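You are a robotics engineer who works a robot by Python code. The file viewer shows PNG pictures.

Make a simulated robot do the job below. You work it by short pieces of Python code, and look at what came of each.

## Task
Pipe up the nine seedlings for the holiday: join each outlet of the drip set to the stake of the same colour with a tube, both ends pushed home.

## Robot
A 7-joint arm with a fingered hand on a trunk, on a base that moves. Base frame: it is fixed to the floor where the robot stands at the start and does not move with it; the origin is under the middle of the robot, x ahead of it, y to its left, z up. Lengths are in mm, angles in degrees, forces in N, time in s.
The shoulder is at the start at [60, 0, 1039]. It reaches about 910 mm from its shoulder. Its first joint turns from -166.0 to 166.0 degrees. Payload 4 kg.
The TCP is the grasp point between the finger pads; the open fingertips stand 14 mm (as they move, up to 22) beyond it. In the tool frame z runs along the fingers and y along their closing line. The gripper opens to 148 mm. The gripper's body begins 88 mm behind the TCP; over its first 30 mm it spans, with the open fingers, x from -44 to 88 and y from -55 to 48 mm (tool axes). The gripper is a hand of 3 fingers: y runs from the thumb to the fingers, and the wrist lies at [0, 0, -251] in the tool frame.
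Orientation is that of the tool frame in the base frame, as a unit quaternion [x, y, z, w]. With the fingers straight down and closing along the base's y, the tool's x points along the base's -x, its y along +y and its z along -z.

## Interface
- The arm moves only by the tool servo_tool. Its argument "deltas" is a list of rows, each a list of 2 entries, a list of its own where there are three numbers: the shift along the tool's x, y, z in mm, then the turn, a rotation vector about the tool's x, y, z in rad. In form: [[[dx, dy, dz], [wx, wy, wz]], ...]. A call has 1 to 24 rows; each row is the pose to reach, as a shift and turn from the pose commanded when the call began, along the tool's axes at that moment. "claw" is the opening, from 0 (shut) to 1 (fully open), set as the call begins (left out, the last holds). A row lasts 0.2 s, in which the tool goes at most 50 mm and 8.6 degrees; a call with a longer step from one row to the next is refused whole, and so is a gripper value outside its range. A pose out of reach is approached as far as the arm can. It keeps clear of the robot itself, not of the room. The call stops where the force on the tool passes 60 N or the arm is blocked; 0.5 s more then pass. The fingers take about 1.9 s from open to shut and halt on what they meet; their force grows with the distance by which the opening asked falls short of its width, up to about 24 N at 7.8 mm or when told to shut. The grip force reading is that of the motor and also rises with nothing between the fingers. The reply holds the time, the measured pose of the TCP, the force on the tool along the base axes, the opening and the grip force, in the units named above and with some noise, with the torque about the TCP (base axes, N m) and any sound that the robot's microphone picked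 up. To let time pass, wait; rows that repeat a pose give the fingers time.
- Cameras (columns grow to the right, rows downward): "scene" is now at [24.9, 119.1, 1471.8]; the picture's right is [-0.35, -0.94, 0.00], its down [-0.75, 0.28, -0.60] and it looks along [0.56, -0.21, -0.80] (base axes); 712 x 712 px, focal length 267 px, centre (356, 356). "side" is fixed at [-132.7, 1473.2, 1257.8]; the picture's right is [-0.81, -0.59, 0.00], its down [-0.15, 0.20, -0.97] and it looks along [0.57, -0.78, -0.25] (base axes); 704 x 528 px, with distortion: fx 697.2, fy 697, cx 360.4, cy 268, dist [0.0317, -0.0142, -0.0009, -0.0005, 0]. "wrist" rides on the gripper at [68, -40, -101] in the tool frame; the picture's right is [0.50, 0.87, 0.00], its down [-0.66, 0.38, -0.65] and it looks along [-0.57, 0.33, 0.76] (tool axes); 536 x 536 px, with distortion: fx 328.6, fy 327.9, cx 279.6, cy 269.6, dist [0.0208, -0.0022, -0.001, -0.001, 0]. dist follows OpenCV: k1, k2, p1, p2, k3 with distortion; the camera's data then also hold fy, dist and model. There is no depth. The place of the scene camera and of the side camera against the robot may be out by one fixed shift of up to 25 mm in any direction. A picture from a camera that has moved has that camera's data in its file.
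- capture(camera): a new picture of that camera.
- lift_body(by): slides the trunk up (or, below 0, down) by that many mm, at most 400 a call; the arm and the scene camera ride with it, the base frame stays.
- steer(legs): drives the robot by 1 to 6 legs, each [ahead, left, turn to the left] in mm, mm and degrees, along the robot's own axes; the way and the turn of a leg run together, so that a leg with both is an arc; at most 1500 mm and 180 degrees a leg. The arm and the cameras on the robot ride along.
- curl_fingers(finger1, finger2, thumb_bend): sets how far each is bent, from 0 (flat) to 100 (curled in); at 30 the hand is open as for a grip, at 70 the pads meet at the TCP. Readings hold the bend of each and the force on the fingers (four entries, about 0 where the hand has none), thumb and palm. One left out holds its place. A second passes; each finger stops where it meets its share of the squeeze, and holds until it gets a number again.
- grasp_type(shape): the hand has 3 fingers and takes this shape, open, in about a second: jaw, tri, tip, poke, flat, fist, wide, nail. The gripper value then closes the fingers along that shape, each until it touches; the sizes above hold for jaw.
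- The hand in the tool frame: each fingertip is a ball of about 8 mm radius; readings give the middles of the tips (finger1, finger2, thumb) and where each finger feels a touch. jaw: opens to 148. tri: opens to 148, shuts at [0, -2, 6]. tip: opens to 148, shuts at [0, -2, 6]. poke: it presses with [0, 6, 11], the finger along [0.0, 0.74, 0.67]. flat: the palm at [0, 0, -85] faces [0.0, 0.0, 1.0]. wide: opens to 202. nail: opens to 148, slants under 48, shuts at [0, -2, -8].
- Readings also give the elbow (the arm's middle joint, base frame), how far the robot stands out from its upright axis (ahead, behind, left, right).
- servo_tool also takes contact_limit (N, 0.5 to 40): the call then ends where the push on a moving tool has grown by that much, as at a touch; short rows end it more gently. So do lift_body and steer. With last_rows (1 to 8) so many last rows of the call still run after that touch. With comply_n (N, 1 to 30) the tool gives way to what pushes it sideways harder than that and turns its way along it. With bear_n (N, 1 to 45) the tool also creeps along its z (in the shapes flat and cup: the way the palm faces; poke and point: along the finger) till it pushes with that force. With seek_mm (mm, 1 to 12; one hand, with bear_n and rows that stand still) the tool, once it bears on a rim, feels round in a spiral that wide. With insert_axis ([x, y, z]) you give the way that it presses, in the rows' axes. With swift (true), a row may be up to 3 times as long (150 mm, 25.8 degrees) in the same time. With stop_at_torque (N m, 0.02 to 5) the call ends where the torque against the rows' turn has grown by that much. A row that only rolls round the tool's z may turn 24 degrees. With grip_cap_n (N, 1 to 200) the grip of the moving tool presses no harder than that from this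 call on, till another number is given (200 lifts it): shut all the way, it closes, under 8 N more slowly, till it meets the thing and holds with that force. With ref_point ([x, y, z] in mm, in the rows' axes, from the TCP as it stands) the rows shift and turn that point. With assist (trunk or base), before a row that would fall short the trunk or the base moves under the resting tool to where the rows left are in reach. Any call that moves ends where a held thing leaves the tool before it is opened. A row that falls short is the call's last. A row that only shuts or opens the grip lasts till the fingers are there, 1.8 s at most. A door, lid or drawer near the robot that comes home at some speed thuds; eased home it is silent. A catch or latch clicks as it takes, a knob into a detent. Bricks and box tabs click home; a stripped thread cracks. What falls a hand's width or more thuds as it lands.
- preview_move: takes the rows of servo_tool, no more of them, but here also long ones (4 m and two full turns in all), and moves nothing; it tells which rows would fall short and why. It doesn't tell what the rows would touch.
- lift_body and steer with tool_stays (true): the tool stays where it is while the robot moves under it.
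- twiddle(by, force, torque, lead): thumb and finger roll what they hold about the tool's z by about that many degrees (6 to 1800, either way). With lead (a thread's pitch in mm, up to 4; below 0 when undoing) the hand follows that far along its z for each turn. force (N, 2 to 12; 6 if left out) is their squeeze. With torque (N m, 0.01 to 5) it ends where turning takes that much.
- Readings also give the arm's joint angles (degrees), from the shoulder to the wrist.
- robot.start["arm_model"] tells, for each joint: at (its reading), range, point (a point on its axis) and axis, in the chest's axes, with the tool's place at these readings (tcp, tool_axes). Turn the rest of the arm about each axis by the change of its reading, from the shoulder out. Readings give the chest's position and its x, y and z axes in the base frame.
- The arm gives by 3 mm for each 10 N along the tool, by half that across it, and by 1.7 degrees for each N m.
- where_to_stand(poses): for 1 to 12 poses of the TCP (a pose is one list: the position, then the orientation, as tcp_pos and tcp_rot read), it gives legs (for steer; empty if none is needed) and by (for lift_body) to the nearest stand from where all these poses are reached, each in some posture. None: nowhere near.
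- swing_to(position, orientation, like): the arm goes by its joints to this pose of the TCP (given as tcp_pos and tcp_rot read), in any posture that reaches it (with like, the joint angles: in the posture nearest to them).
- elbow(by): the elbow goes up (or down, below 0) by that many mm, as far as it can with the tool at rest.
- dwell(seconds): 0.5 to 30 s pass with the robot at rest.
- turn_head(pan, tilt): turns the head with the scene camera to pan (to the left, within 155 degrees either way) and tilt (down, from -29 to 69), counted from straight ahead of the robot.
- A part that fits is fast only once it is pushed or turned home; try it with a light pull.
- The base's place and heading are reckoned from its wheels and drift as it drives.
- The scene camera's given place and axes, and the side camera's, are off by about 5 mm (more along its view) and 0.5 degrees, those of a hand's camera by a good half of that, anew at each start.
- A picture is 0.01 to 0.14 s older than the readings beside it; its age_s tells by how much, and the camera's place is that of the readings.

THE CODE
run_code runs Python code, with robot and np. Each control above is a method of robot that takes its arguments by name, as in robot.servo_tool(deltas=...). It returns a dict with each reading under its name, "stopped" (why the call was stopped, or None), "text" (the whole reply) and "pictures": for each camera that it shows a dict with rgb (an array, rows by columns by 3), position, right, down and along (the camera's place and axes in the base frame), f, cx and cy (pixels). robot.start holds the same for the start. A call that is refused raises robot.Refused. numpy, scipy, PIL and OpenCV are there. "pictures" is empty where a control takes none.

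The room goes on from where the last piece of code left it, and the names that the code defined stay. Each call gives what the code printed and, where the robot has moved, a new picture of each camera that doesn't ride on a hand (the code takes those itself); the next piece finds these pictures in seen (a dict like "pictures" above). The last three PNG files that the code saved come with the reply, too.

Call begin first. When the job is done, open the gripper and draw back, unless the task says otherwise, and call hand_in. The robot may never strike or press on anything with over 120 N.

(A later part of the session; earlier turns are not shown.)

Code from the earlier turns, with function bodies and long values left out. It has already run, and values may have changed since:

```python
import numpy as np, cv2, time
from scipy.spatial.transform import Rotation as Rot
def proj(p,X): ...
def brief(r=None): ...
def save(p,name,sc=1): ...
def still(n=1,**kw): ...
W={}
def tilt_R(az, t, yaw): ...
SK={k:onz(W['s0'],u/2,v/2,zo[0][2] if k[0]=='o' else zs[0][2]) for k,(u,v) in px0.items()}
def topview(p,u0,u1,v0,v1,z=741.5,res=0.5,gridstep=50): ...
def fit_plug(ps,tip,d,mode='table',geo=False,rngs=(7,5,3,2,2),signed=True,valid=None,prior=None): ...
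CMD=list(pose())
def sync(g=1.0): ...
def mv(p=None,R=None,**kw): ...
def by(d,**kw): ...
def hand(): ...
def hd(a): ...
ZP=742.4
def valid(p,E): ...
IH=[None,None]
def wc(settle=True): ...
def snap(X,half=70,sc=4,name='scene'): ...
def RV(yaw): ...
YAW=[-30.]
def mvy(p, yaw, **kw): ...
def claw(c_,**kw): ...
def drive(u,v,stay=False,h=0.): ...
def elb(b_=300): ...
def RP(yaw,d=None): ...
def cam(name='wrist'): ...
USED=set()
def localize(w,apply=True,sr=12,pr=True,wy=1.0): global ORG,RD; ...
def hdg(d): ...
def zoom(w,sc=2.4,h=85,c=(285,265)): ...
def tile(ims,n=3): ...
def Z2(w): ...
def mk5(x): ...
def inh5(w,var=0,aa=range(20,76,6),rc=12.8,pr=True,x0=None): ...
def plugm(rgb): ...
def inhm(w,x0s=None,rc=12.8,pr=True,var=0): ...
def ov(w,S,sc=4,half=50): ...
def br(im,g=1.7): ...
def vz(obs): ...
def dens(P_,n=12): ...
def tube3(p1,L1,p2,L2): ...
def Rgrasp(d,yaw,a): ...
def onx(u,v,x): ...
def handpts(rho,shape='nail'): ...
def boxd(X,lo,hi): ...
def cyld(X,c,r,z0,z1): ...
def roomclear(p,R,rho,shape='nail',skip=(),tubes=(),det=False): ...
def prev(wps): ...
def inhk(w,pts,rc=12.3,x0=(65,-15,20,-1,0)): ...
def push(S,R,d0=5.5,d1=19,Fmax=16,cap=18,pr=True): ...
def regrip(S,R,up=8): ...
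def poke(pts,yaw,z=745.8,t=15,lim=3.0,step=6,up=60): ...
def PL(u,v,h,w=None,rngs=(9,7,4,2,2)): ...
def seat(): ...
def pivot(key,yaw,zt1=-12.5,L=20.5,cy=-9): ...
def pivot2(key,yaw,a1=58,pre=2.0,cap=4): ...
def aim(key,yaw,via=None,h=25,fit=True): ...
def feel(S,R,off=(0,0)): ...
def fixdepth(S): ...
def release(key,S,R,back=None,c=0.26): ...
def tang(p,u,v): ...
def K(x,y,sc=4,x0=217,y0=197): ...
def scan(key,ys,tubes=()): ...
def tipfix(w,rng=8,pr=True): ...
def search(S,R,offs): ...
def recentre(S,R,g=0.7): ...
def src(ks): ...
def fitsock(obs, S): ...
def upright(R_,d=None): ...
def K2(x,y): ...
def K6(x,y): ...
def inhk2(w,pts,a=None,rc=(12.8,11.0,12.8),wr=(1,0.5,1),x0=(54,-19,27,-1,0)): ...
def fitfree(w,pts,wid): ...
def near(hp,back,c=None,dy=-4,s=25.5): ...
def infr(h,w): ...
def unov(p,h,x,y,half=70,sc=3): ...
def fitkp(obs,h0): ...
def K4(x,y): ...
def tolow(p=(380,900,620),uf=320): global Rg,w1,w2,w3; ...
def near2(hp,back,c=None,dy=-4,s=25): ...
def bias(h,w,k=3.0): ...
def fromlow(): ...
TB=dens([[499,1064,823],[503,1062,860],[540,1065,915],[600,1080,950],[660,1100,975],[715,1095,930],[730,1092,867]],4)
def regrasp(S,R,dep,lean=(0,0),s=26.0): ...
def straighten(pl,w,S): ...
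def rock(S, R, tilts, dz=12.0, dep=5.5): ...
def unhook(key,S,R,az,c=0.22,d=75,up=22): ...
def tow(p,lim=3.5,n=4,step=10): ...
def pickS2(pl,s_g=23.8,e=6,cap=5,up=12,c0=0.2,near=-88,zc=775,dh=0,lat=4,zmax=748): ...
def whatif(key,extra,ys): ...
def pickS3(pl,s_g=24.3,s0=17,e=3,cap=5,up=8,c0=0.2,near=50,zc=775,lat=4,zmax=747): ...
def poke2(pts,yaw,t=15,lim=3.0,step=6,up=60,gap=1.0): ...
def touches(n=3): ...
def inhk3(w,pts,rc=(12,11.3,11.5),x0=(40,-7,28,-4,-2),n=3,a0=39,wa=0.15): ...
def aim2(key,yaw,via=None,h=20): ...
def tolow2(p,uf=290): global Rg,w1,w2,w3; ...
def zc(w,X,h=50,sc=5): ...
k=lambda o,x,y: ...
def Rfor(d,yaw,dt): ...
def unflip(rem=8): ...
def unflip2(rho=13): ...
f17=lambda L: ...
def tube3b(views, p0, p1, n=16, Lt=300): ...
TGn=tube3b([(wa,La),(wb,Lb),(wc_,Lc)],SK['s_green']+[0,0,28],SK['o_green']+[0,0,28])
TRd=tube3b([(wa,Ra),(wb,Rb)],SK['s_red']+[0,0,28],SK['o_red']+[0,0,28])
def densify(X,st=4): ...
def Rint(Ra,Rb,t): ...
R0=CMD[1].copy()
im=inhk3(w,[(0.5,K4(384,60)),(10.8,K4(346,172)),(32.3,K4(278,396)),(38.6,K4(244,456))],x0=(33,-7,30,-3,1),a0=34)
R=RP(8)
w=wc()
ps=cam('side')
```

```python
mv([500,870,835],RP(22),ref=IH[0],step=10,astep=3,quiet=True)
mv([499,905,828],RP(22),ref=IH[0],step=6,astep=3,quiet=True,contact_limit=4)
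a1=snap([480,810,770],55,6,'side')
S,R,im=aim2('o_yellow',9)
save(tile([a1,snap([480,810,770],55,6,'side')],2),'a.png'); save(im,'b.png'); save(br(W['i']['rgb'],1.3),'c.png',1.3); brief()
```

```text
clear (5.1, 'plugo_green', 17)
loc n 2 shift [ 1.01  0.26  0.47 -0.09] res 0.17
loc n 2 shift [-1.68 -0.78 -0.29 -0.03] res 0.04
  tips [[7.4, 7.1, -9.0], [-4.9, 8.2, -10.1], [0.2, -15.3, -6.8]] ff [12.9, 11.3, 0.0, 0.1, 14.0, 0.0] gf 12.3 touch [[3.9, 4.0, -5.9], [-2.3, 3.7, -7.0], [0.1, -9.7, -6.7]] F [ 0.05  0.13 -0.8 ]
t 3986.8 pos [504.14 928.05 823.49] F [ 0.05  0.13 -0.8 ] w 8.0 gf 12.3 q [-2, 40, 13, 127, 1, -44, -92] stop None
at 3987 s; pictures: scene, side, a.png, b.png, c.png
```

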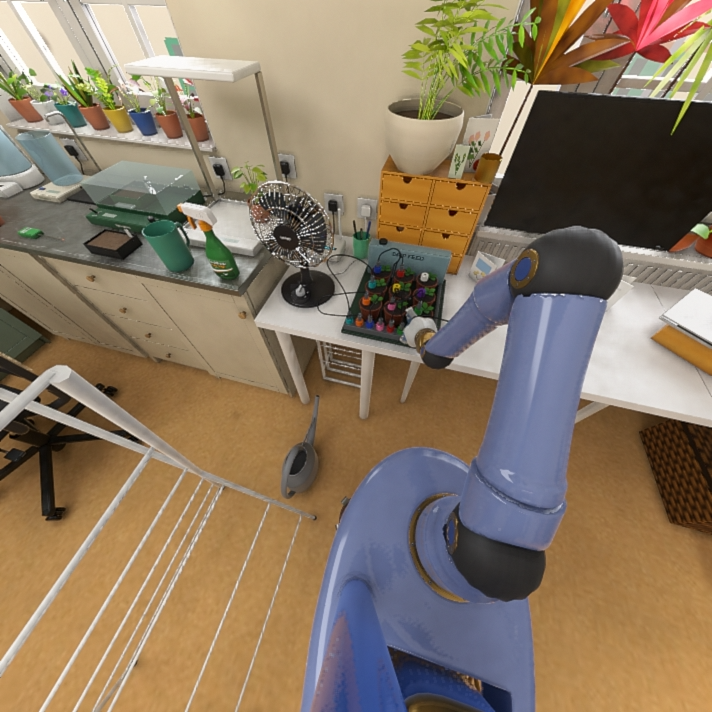

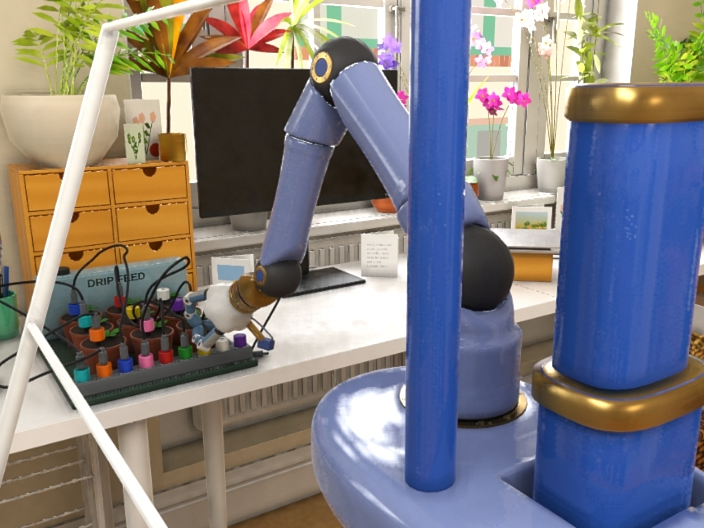

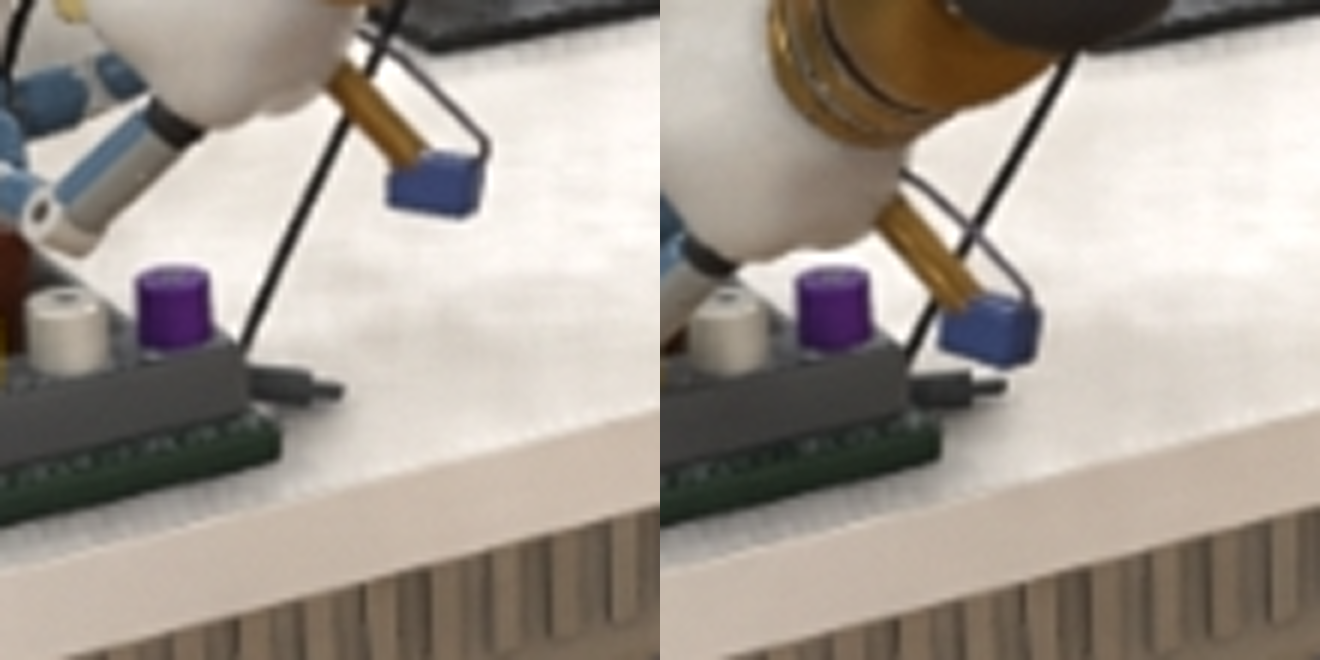

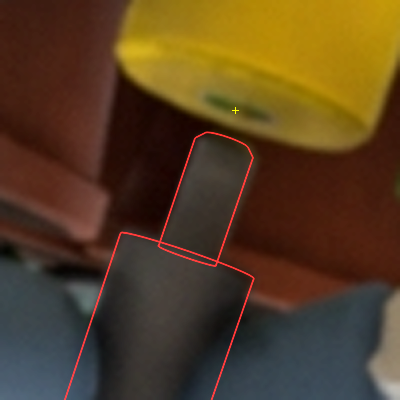

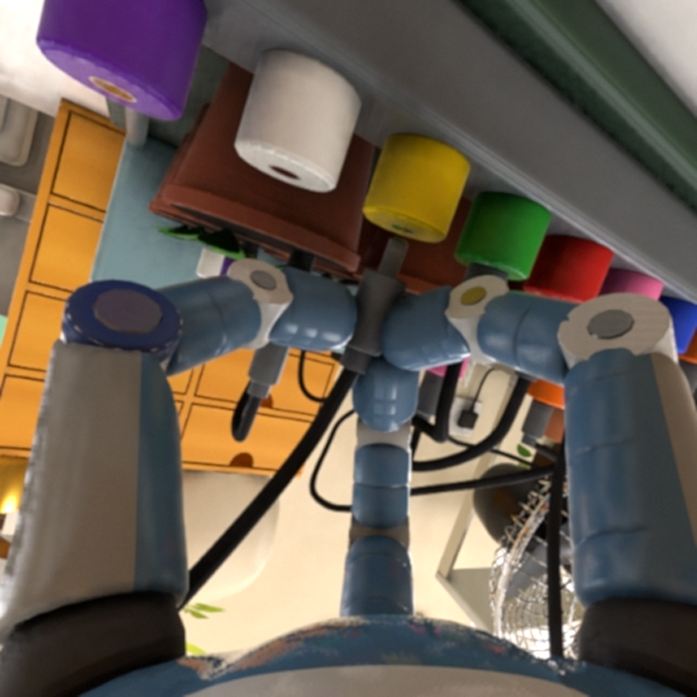

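```python
S=S+np.array([-0.9,-0.4,0])
e,im=feel(S,R); hand(); save(im,'a.png')
```

```text
t 3989.4 pos [503.14 927.61 816.89] F [ 0.32 -0.73 -0.4 ] w 8.0 gf 12.2 q [-2, 41, 13, 127, 0, -45, -92] stop stopped in row 10: the force on the tool changed by as much as was asked; the commanded pose now lies on the row's line, as far along as the tool got 
tip [-0.43 -0.04 -3.57] F [ 0.32 -0.73 -0.4 ]
  tips [[7.3, 6.7, -9.9], [-4.9, 8.2, -10.1], [0.2, -15.3, -6.8]] ff [12.5, 11.3, 0.0, 0.0, 14.8, 0.0] gf 11.9 touch [[3.8, 3.4, -6.6], [-1.9, 3.8, -7.3], [-0.1, -9.5, -6.5]] F [ 0.52 -0.43 -0.4 ]
at 3990 s; pictures: scene, side, a.png
```

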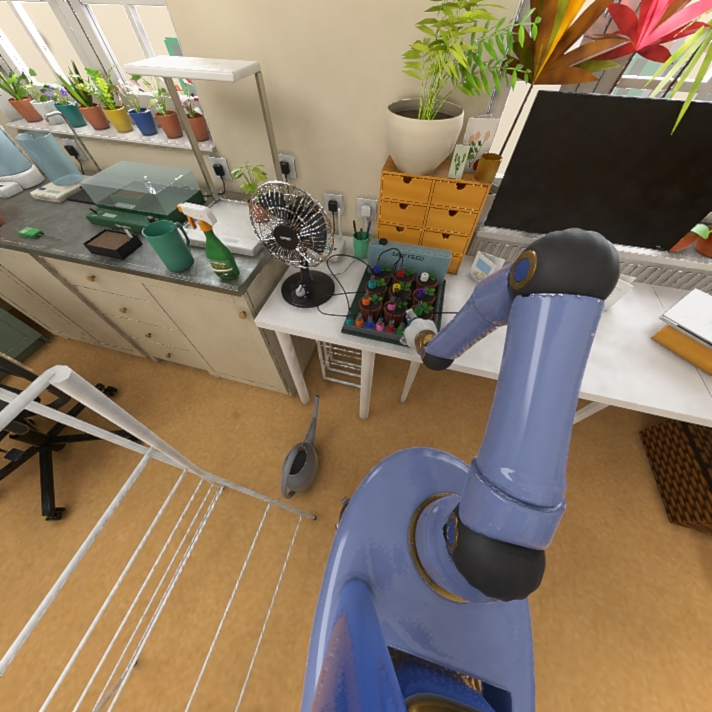

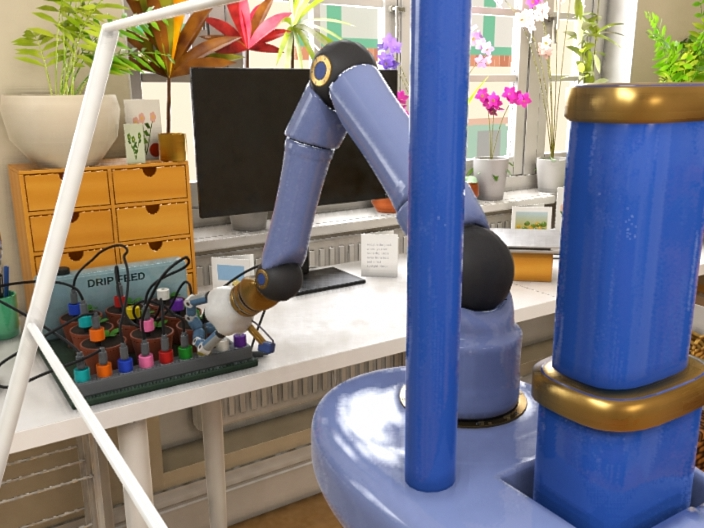

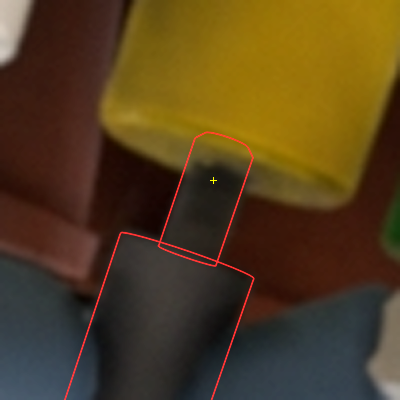

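```python
recentre(S,R)
ok=push(S,R,cap=16)
w=wc(); save(tile([br(ov(w,S),1.6),br(zoom(w,2.4,85,(285,255)),1.6)],2),'a.png')
```

```text
['heard: snap']
snap [(5.5, -3.3, 2.0), (7.0, -5.7, 4.2), (8.5, -6.2, 4.7), (10.0, -7.5, 7.5), (11.5, -7.4, 8.3), (13.0, -8.4, 10.4), (14.5, -10.2, 8.4), (16.0, -11.2, 8.3), (17.5, -11.7, 13.4)] F [-0.95 -2.06 13.4 ]
  tips [[5.5, 6.4, -10.2], [-6.9, 8.2, -10.6], [0.3, -13.6, -7.0]] ff [20.0, 19.8, 0.0, 0.1, 20.6, 0.1] gf 15.9 touch [[2.1, 4.2, -7.7], [-1.8, 4.3, -7.7], [0.2, -9.9, -6.6]] F [-0.95 -2.06 13.4 ]
at 4000 s; pictures: scene, side, a.png
```

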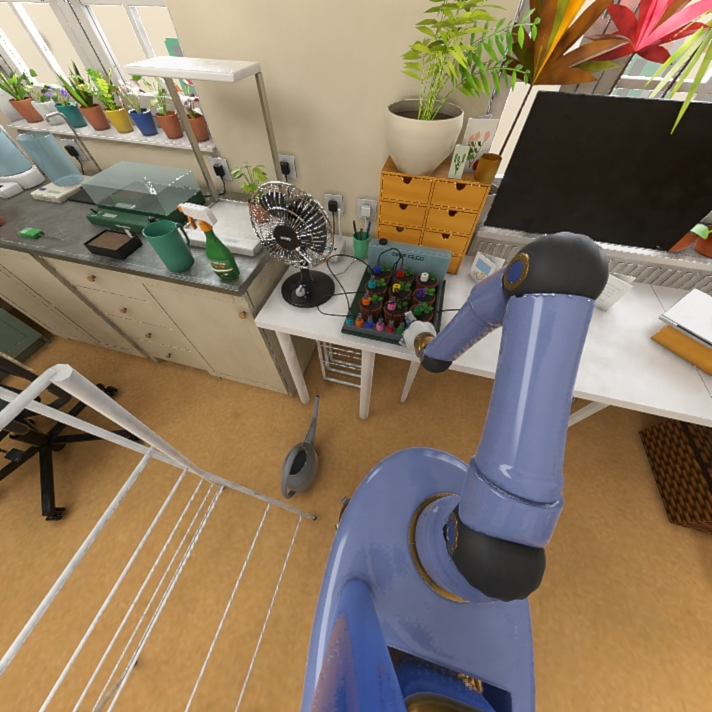

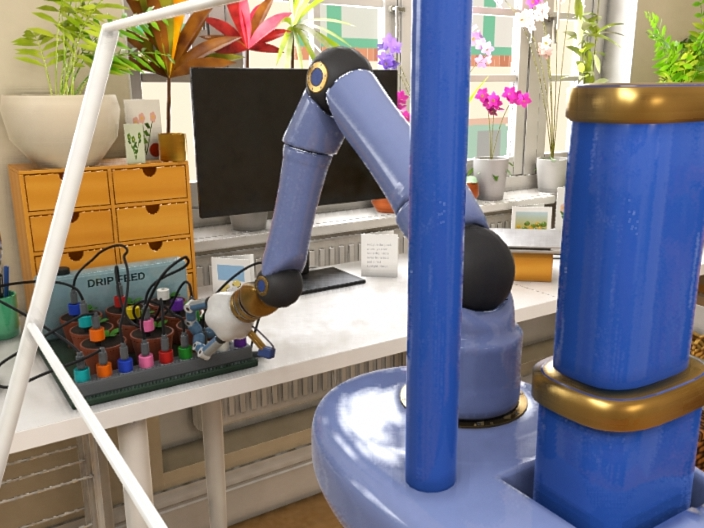

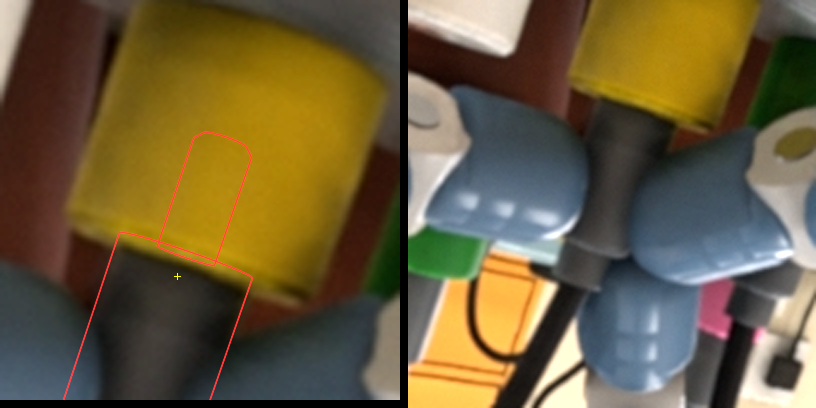

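```python
def release2(key,S,R,c=0.22,az=215):
    mv(S+[0,0,-12],R,ref=IH[0],step=2,hold=1,quiet=True)
    claw(c,grip_cap_n=200); sync(); USED.add(key)
    r=by(-24*R[:,2],step=6,contact_limit=4,quiet=True)
    r=by(35*hd(az-15)+[0,0,12],step=6,contact_limit=4,quiet=True)
    if r['stopped']: return r
    r=by(60*hd(az+20)+[0,0,15],step=10,quiet=True); brief(); return r
r=release2('o_yellow',S,R)
save(tile([snap([500,830,800],82,4,'side'),snap([520,830,780],55,6)[:656,:656]],2),'a.png'); save(br(wc()['rgb'],1.3),'c.png',1.3)
```

```text
t 4007.8 pos [417.65 861.88 849.59] F [-0.09 -0.04  0.3 ] w 33.0 gf 0.0 q [6, 29, 10, 147, -12, -52, -87] stop None
at 4008 s; pictures: scene, side, a.png, c.png
```

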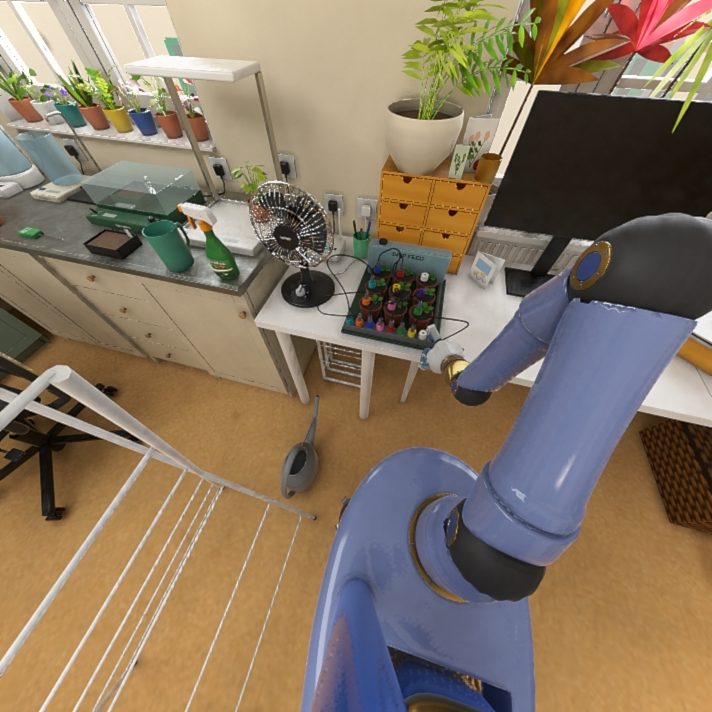

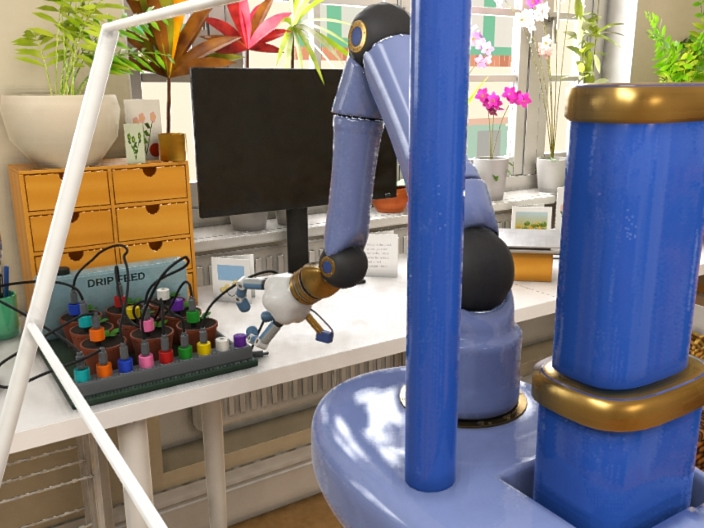

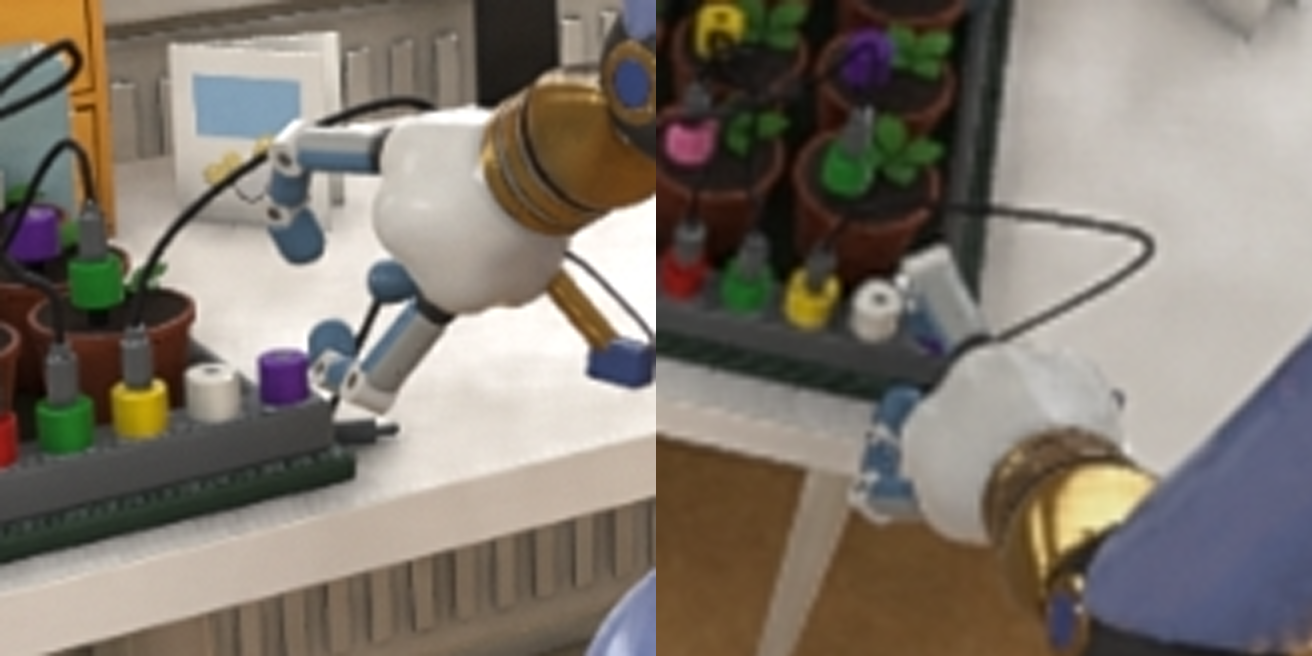

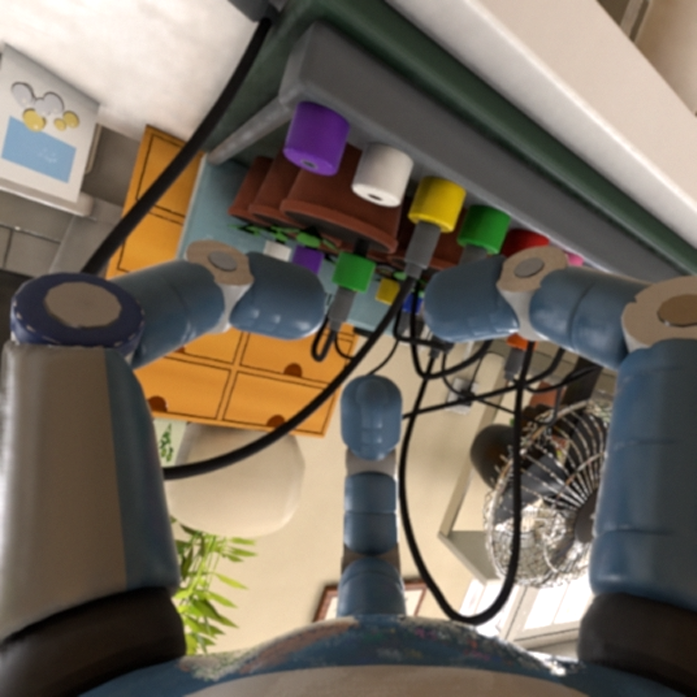

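```python
R0=CMD[1].copy(); R1=RV(0)
r=mv([425,790,900],Rint(R0,R1,0.4),step=15,astep=3,quiet=True); elb(200)
r=mv([450,740,960],R1,step=15,astep=3); YAW[0]=0; elb(200)
drive(30,680,stay=True)
mvy([500,700,950],40,quiet=True,claw=0.8); claw(0.8); w1=wc(); localize(w1); w1=wc()
mvy([570,700,950],70,quiet=True); w2=wc(); brief()
save(br(w1['rgb'],1.2),'b.png',1.6); save(br(w2['rgb'],1.2),'c.png',1.6)
save(topview(w1,430,680,680,930,res=0.35,z=ZP),'a.png')
```

```text
t 4011.2 pos [425.23 790.4  900.09] F [-0.77 -0.23  0.3 ] w 33.0 gf 0.1 q [48, 18, 48, 131, -24, 4, -78] stop None 
t 4014.1 pos [450.43 739.98 959.59] F [-0.38  0.38  0.6 ] w 33.0 gf 0.0 q [36, 33, 45, 88, -24, 69, -77] stop None 
t 4015.1 pos [450.55 740.46 959.49] F [ 0.08 -0.18 -0.7 ] w 33.0 gf 0.1 q [18, 27, 17, 88, -8, 66, -89] stop None 
base (array([ 26.08, 681.62]), -0.19036777762092427) None
loc n 4 shift [-1.75  0.46 -0.52 -0.18] res 0.25
t 4024.8 pos [571.08 699.91 950.91] F [0.81 0.14 0.4 ] w 115.7 gf 0.1 q [19, 27, 28, 92, -14, 64, -147] stop None
at 4025 s; pictures: scene, side, b.png, c.png, a.png
```

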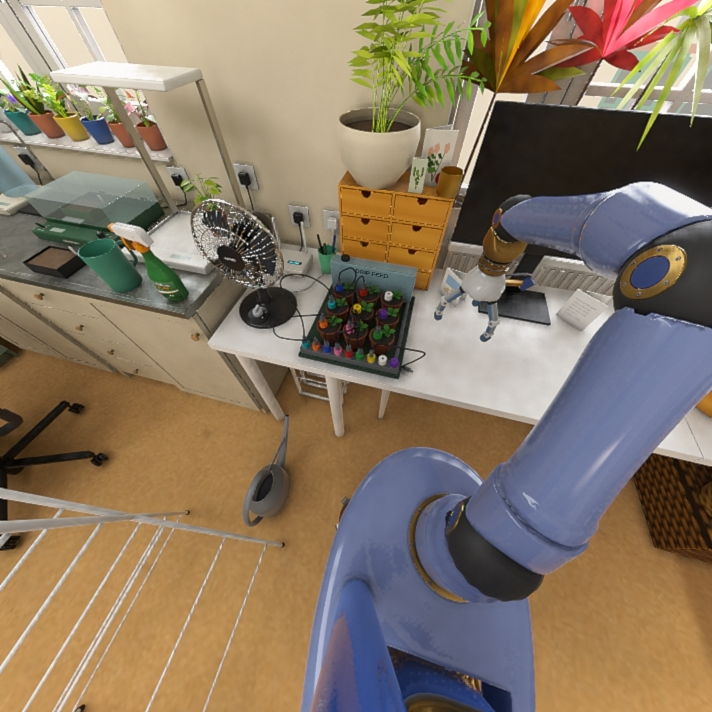

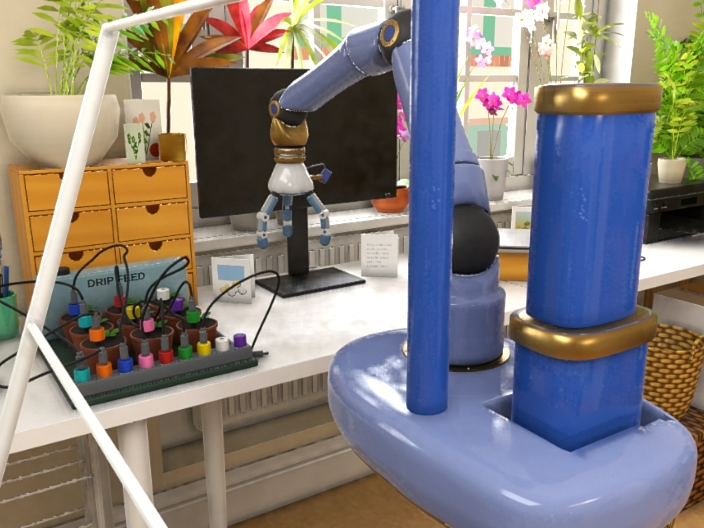

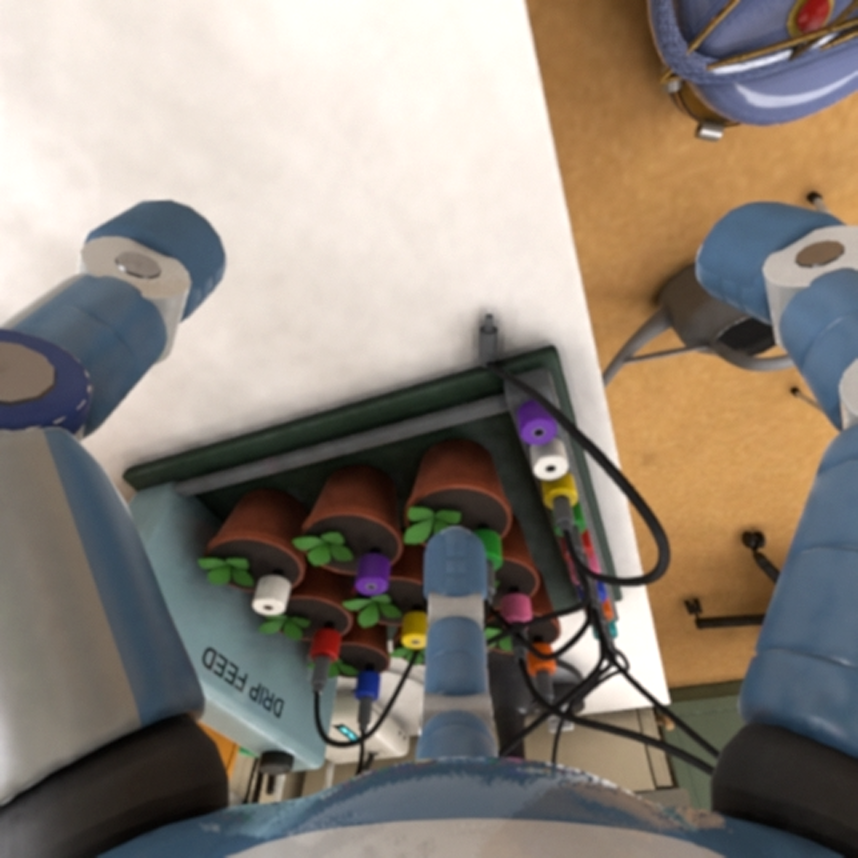

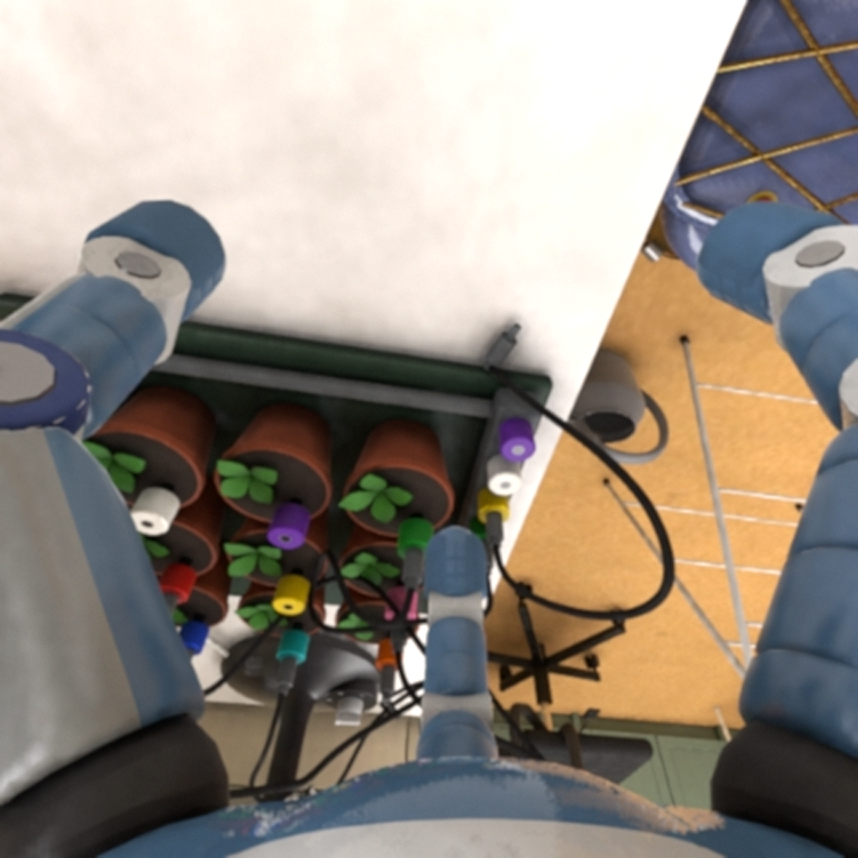

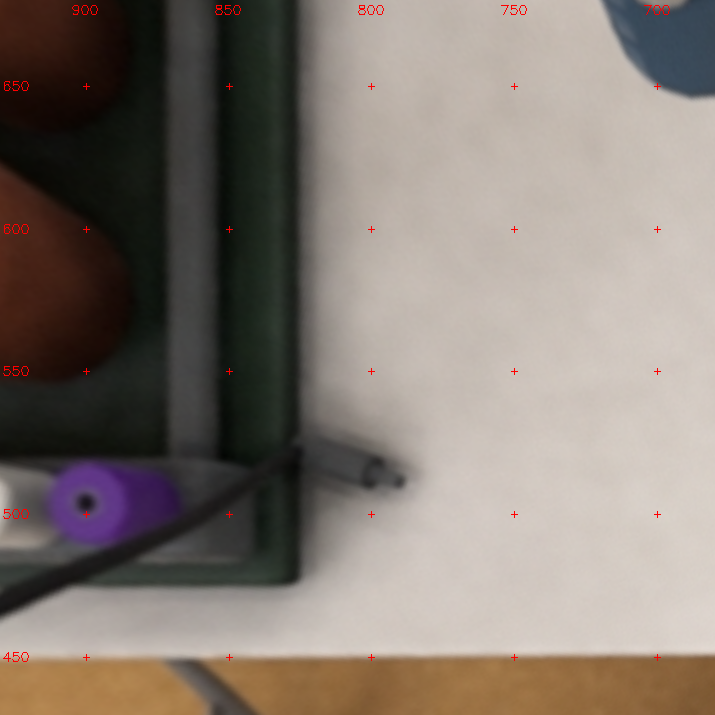

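```python
f16=lambda L:[((x+0.5)/1.6-0.5,(y+0.5)/1.6-0.5) for x,y in L]
Yb=f16([(493,366),(530,390),(570,425),(610,465),(645,510),(663,545),(660,570),(640,582),(610,582),(585,570),(572,548),(565,528)])
Yc=f16([(493,370),(530,398),(575,430),(620,470),(655,520),(669,570),(660,598),(635,612),(600,616),(555,607),(520,590),(502,565),(495,542)])
TY=tube3b([(w1,Yb),(w2,Yc)],np.array([522,824,746.]),SK['o_yellow']+[0,0,28],n=18); print(TY.round(0))
pl=fit_plug([w1,w2],np.array([512,789,ZP]),hd(253),valid=valid,rngs=(9,7,4,2,2)); print(pl[0],hdg(pl[1]),pl[3])
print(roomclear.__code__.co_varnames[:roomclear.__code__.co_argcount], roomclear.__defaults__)
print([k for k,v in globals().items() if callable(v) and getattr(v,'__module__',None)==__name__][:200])
```

```text
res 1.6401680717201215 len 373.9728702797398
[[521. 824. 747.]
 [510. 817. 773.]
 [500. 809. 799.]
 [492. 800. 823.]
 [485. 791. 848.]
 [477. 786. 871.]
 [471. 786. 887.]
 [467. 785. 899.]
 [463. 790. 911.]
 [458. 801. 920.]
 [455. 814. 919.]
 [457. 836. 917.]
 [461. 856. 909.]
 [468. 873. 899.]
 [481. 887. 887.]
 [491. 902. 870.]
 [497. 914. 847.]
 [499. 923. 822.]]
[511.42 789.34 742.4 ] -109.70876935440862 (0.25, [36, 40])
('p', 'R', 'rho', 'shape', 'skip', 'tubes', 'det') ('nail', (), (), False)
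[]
at 4025 s; pictures: none, as the robot has not moved
```

```python
localize(wc())
Pp=np.array([501,810,797.]); t_=TY[3]-TY[1]; t_/=np.linalg.norm(t_)
Rp=tilt_R(270,35,35); refp=np.array([0,-2,-8.])
na=Rp[:,2]+1.0*hd(125); na-=t_*(na@t_); na/=np.linalg.norm(na); print('t',t_,'na',na,'t in tool',Rp.T@t_,'na tool',Rp.T@na)
for d in [60,40,20,0]: print(d,roomclear(Pp-d*na-Rp@refp,Rp,27,tubes=[densify(TY)]),roomclear(Pp-d*na-Rp@refp,Rp,27))
mvy([570,690,900],35,quiet=True,claw=0.25)
r=mv(Pp-80*na+[0,-15,15],Rp,ref=refp,step=15,astep=4); w=wc()
def drawpts(w,X,sc=1.6,g=1.3):
    im=cv2.resize(br(w['rgb'],g),None,fx=sc,fy=sc,interpolation=cv2.INTER_CUBIC)
    for q in proj(w,np.array(X,float)): cv2.circle(im,(int((q[0]+.5)*sc),int((q[1]+.5)*sc)),3,(255,0,0),-1)
    return im
save(drawpts(w,TY),'a.png')
```

```text
loc n 4 shift [ 0.03 -0.19 -0.8  -0.12] res 0.38
t [-0.32 -0.3   0.9 ] na [-0.62  0.78  0.04] t in tool [ 0.1   0.41 -0.91] na tool [0.13 0.9  0.42]
60 (32.3, 'slab', 30) (32.3, 'slab', 30)
40 (18.5, 'tube0', 0) (33.0, 'slab', 30)
20 (8.4, 'tube0', 0) (28.4, 'o_purple', 13)
0 (-5.5, 'tube0', 46) (13.3, 'o_purple', 13)
t 4029.4 pos [550.77 738.59 802.31] F [-0.43 -0.52  0.6 ] w 36.6 gf 0.0 q [38, 48, 37, 104, 11, 41, -144] stop None
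at 4030 s; pictures: scene, side, a.png
```

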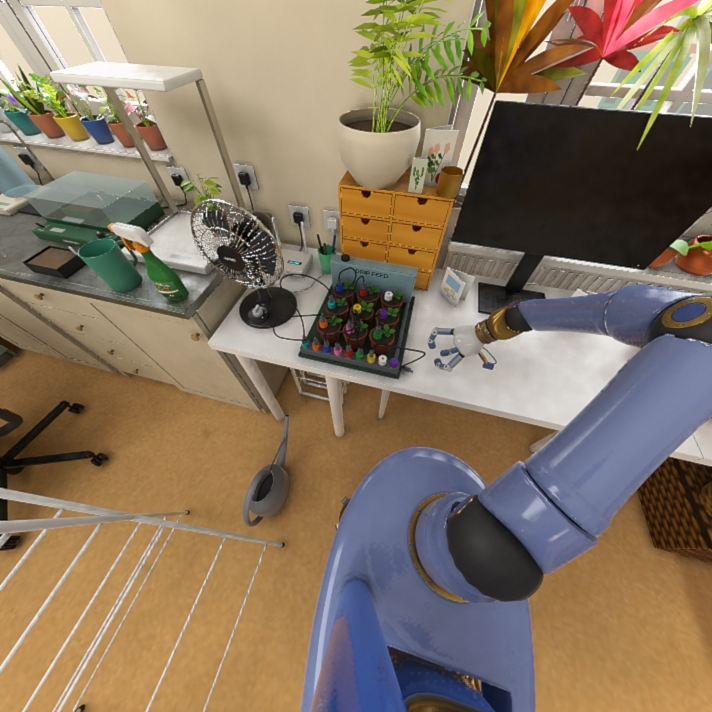

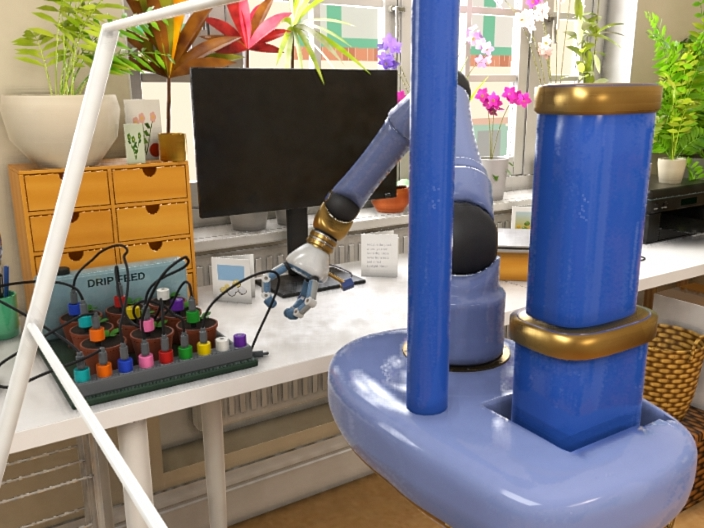

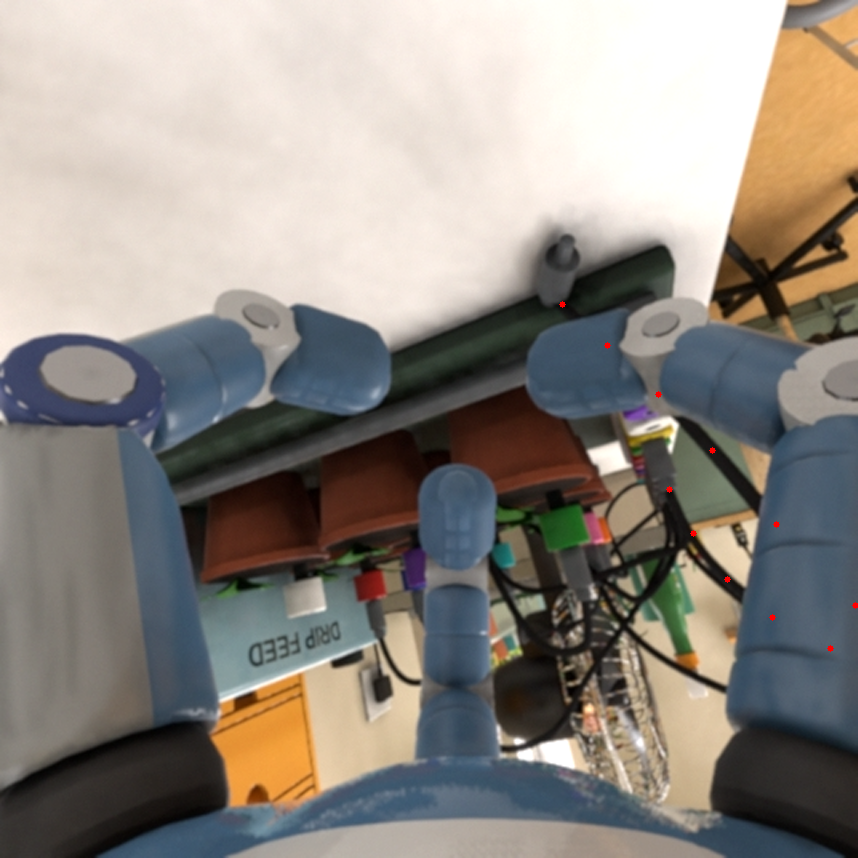

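```python
mv(Pp-45*na,Rp,ref=refp,step=10,quiet=True)
r=mv(Pp,Rp,ref=refp,step=4,contact_limit=2.5); z0=br(zoom(wc(),2,150,(285,290)),1.4)
still(3,claw=0.12,grip_cap_n=5); still(6,claw=0.0,grip_cap_n=5); hand(); z1=br(zoom(wc(),2,150,(285,290)),1.4)
save(tile([z0,z1],2),'a.png'); save(snap([500,830,800],82,4,'side'),'b.png')
```

```text
t 4034.2 pos [500.66 816.43 791.91] F [ 0.34 -0.51  0.1 ] w 36.6 gf 0.1 q [35, 46, 41, 117, 14, 27, -140] stop None 
  tips [[9.5, 5.3, -7.1], [-7.4, 3.8, -7.2], [0.1, -7.3, -5.8]] ff [0.1, 0.1, 0.1, 0.0, 0.0, 0.0] gf 4.7 touch None F [ 0.7   0.64 -0.6 ]
at 4039 s; pictures: scene, side, a.png, b.png
```

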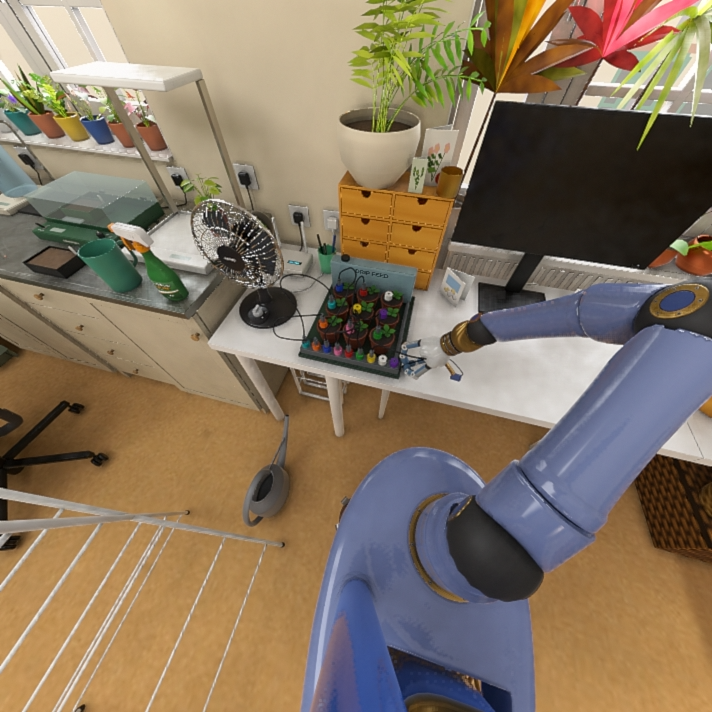

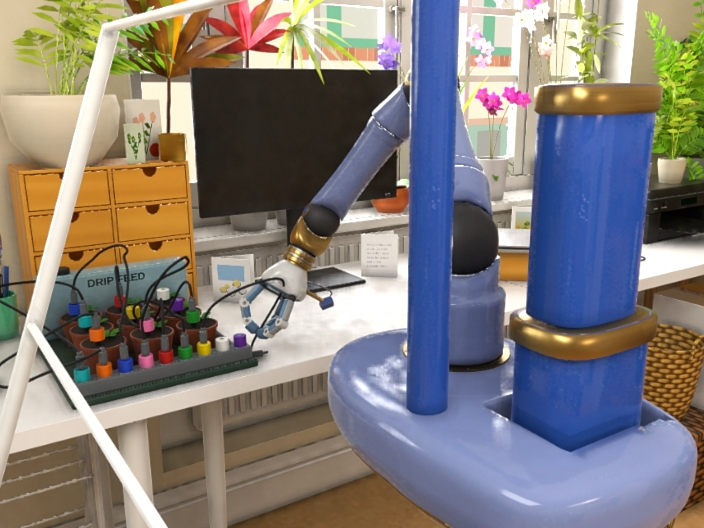

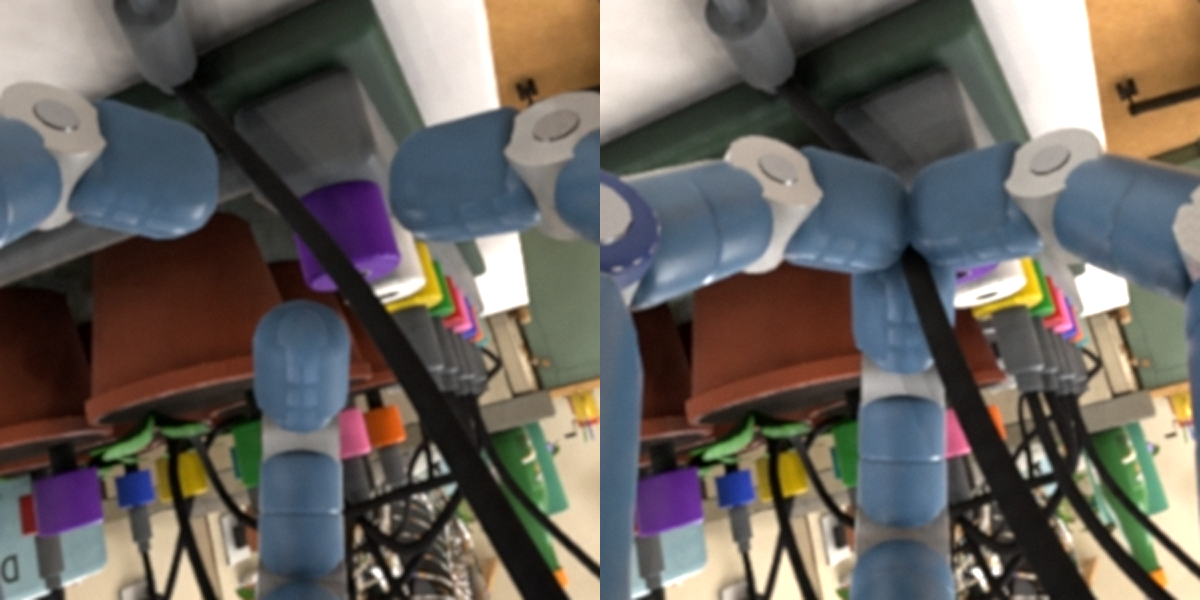

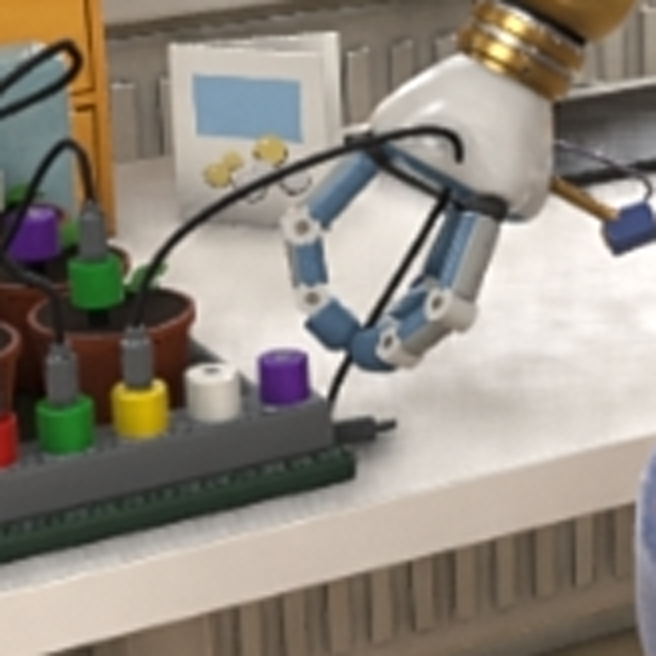

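```python
ims=[]
r=mv([520,770,800],tilt_R(270,20,30),ref=refp,step=6,astep=3,contact_limit=2.0); hand(); ims.append(snap([520,780,800],82,4,'side'))
if not r['stopped']:
    r=mv([545,700,790],RV(15),ref=refp,step=6,astep=3,contact_limit=2.0); hand(); YAW[0]=15
ims.append(snap([520,740,800],82,4,'side')); save(tile(ims,2),'a.png'); save(br(wc()['rgb'],1.2),'b.png',1.3)
```

```text
t 4041.0 pos [518.24 775.99 794.01] F [ 0.46 -0.78  0.7 ] w 0.2 gf 4.8 q [19, 37, 25, 112, 9, 33, -126] stop None 
  tips [[9.5, 5.3, -7.1], [-7.4, 3.8, -7.2], [0.0, -7.0, -5.7]] ff [0.1, 0.1, 0.1, 0.0, 0.1, 0.1] gf 4.8 touch None F [ 0.46 -0.78  0.7 ]
t 4044.7 pos [543.   702.94 781.31] F [ 0.61 -1.37  0.4 ] w 0.2 gf 5.2 q [0, 37, 3, 107, -4, 36, -99] stop None 
  tips [[9.6, 4.5, -6.4], [-7.4, 3.8, -7.2], [0.0, -7.0, -5.7]] ff [0.0, 0.0, 0.0, 0.1, 0.0, 0.0] gf 5.2 touch None F [ 0.61 -1.37  0.4 ]
at 4048 s; pictures: scene, side, a.png, b.png
```

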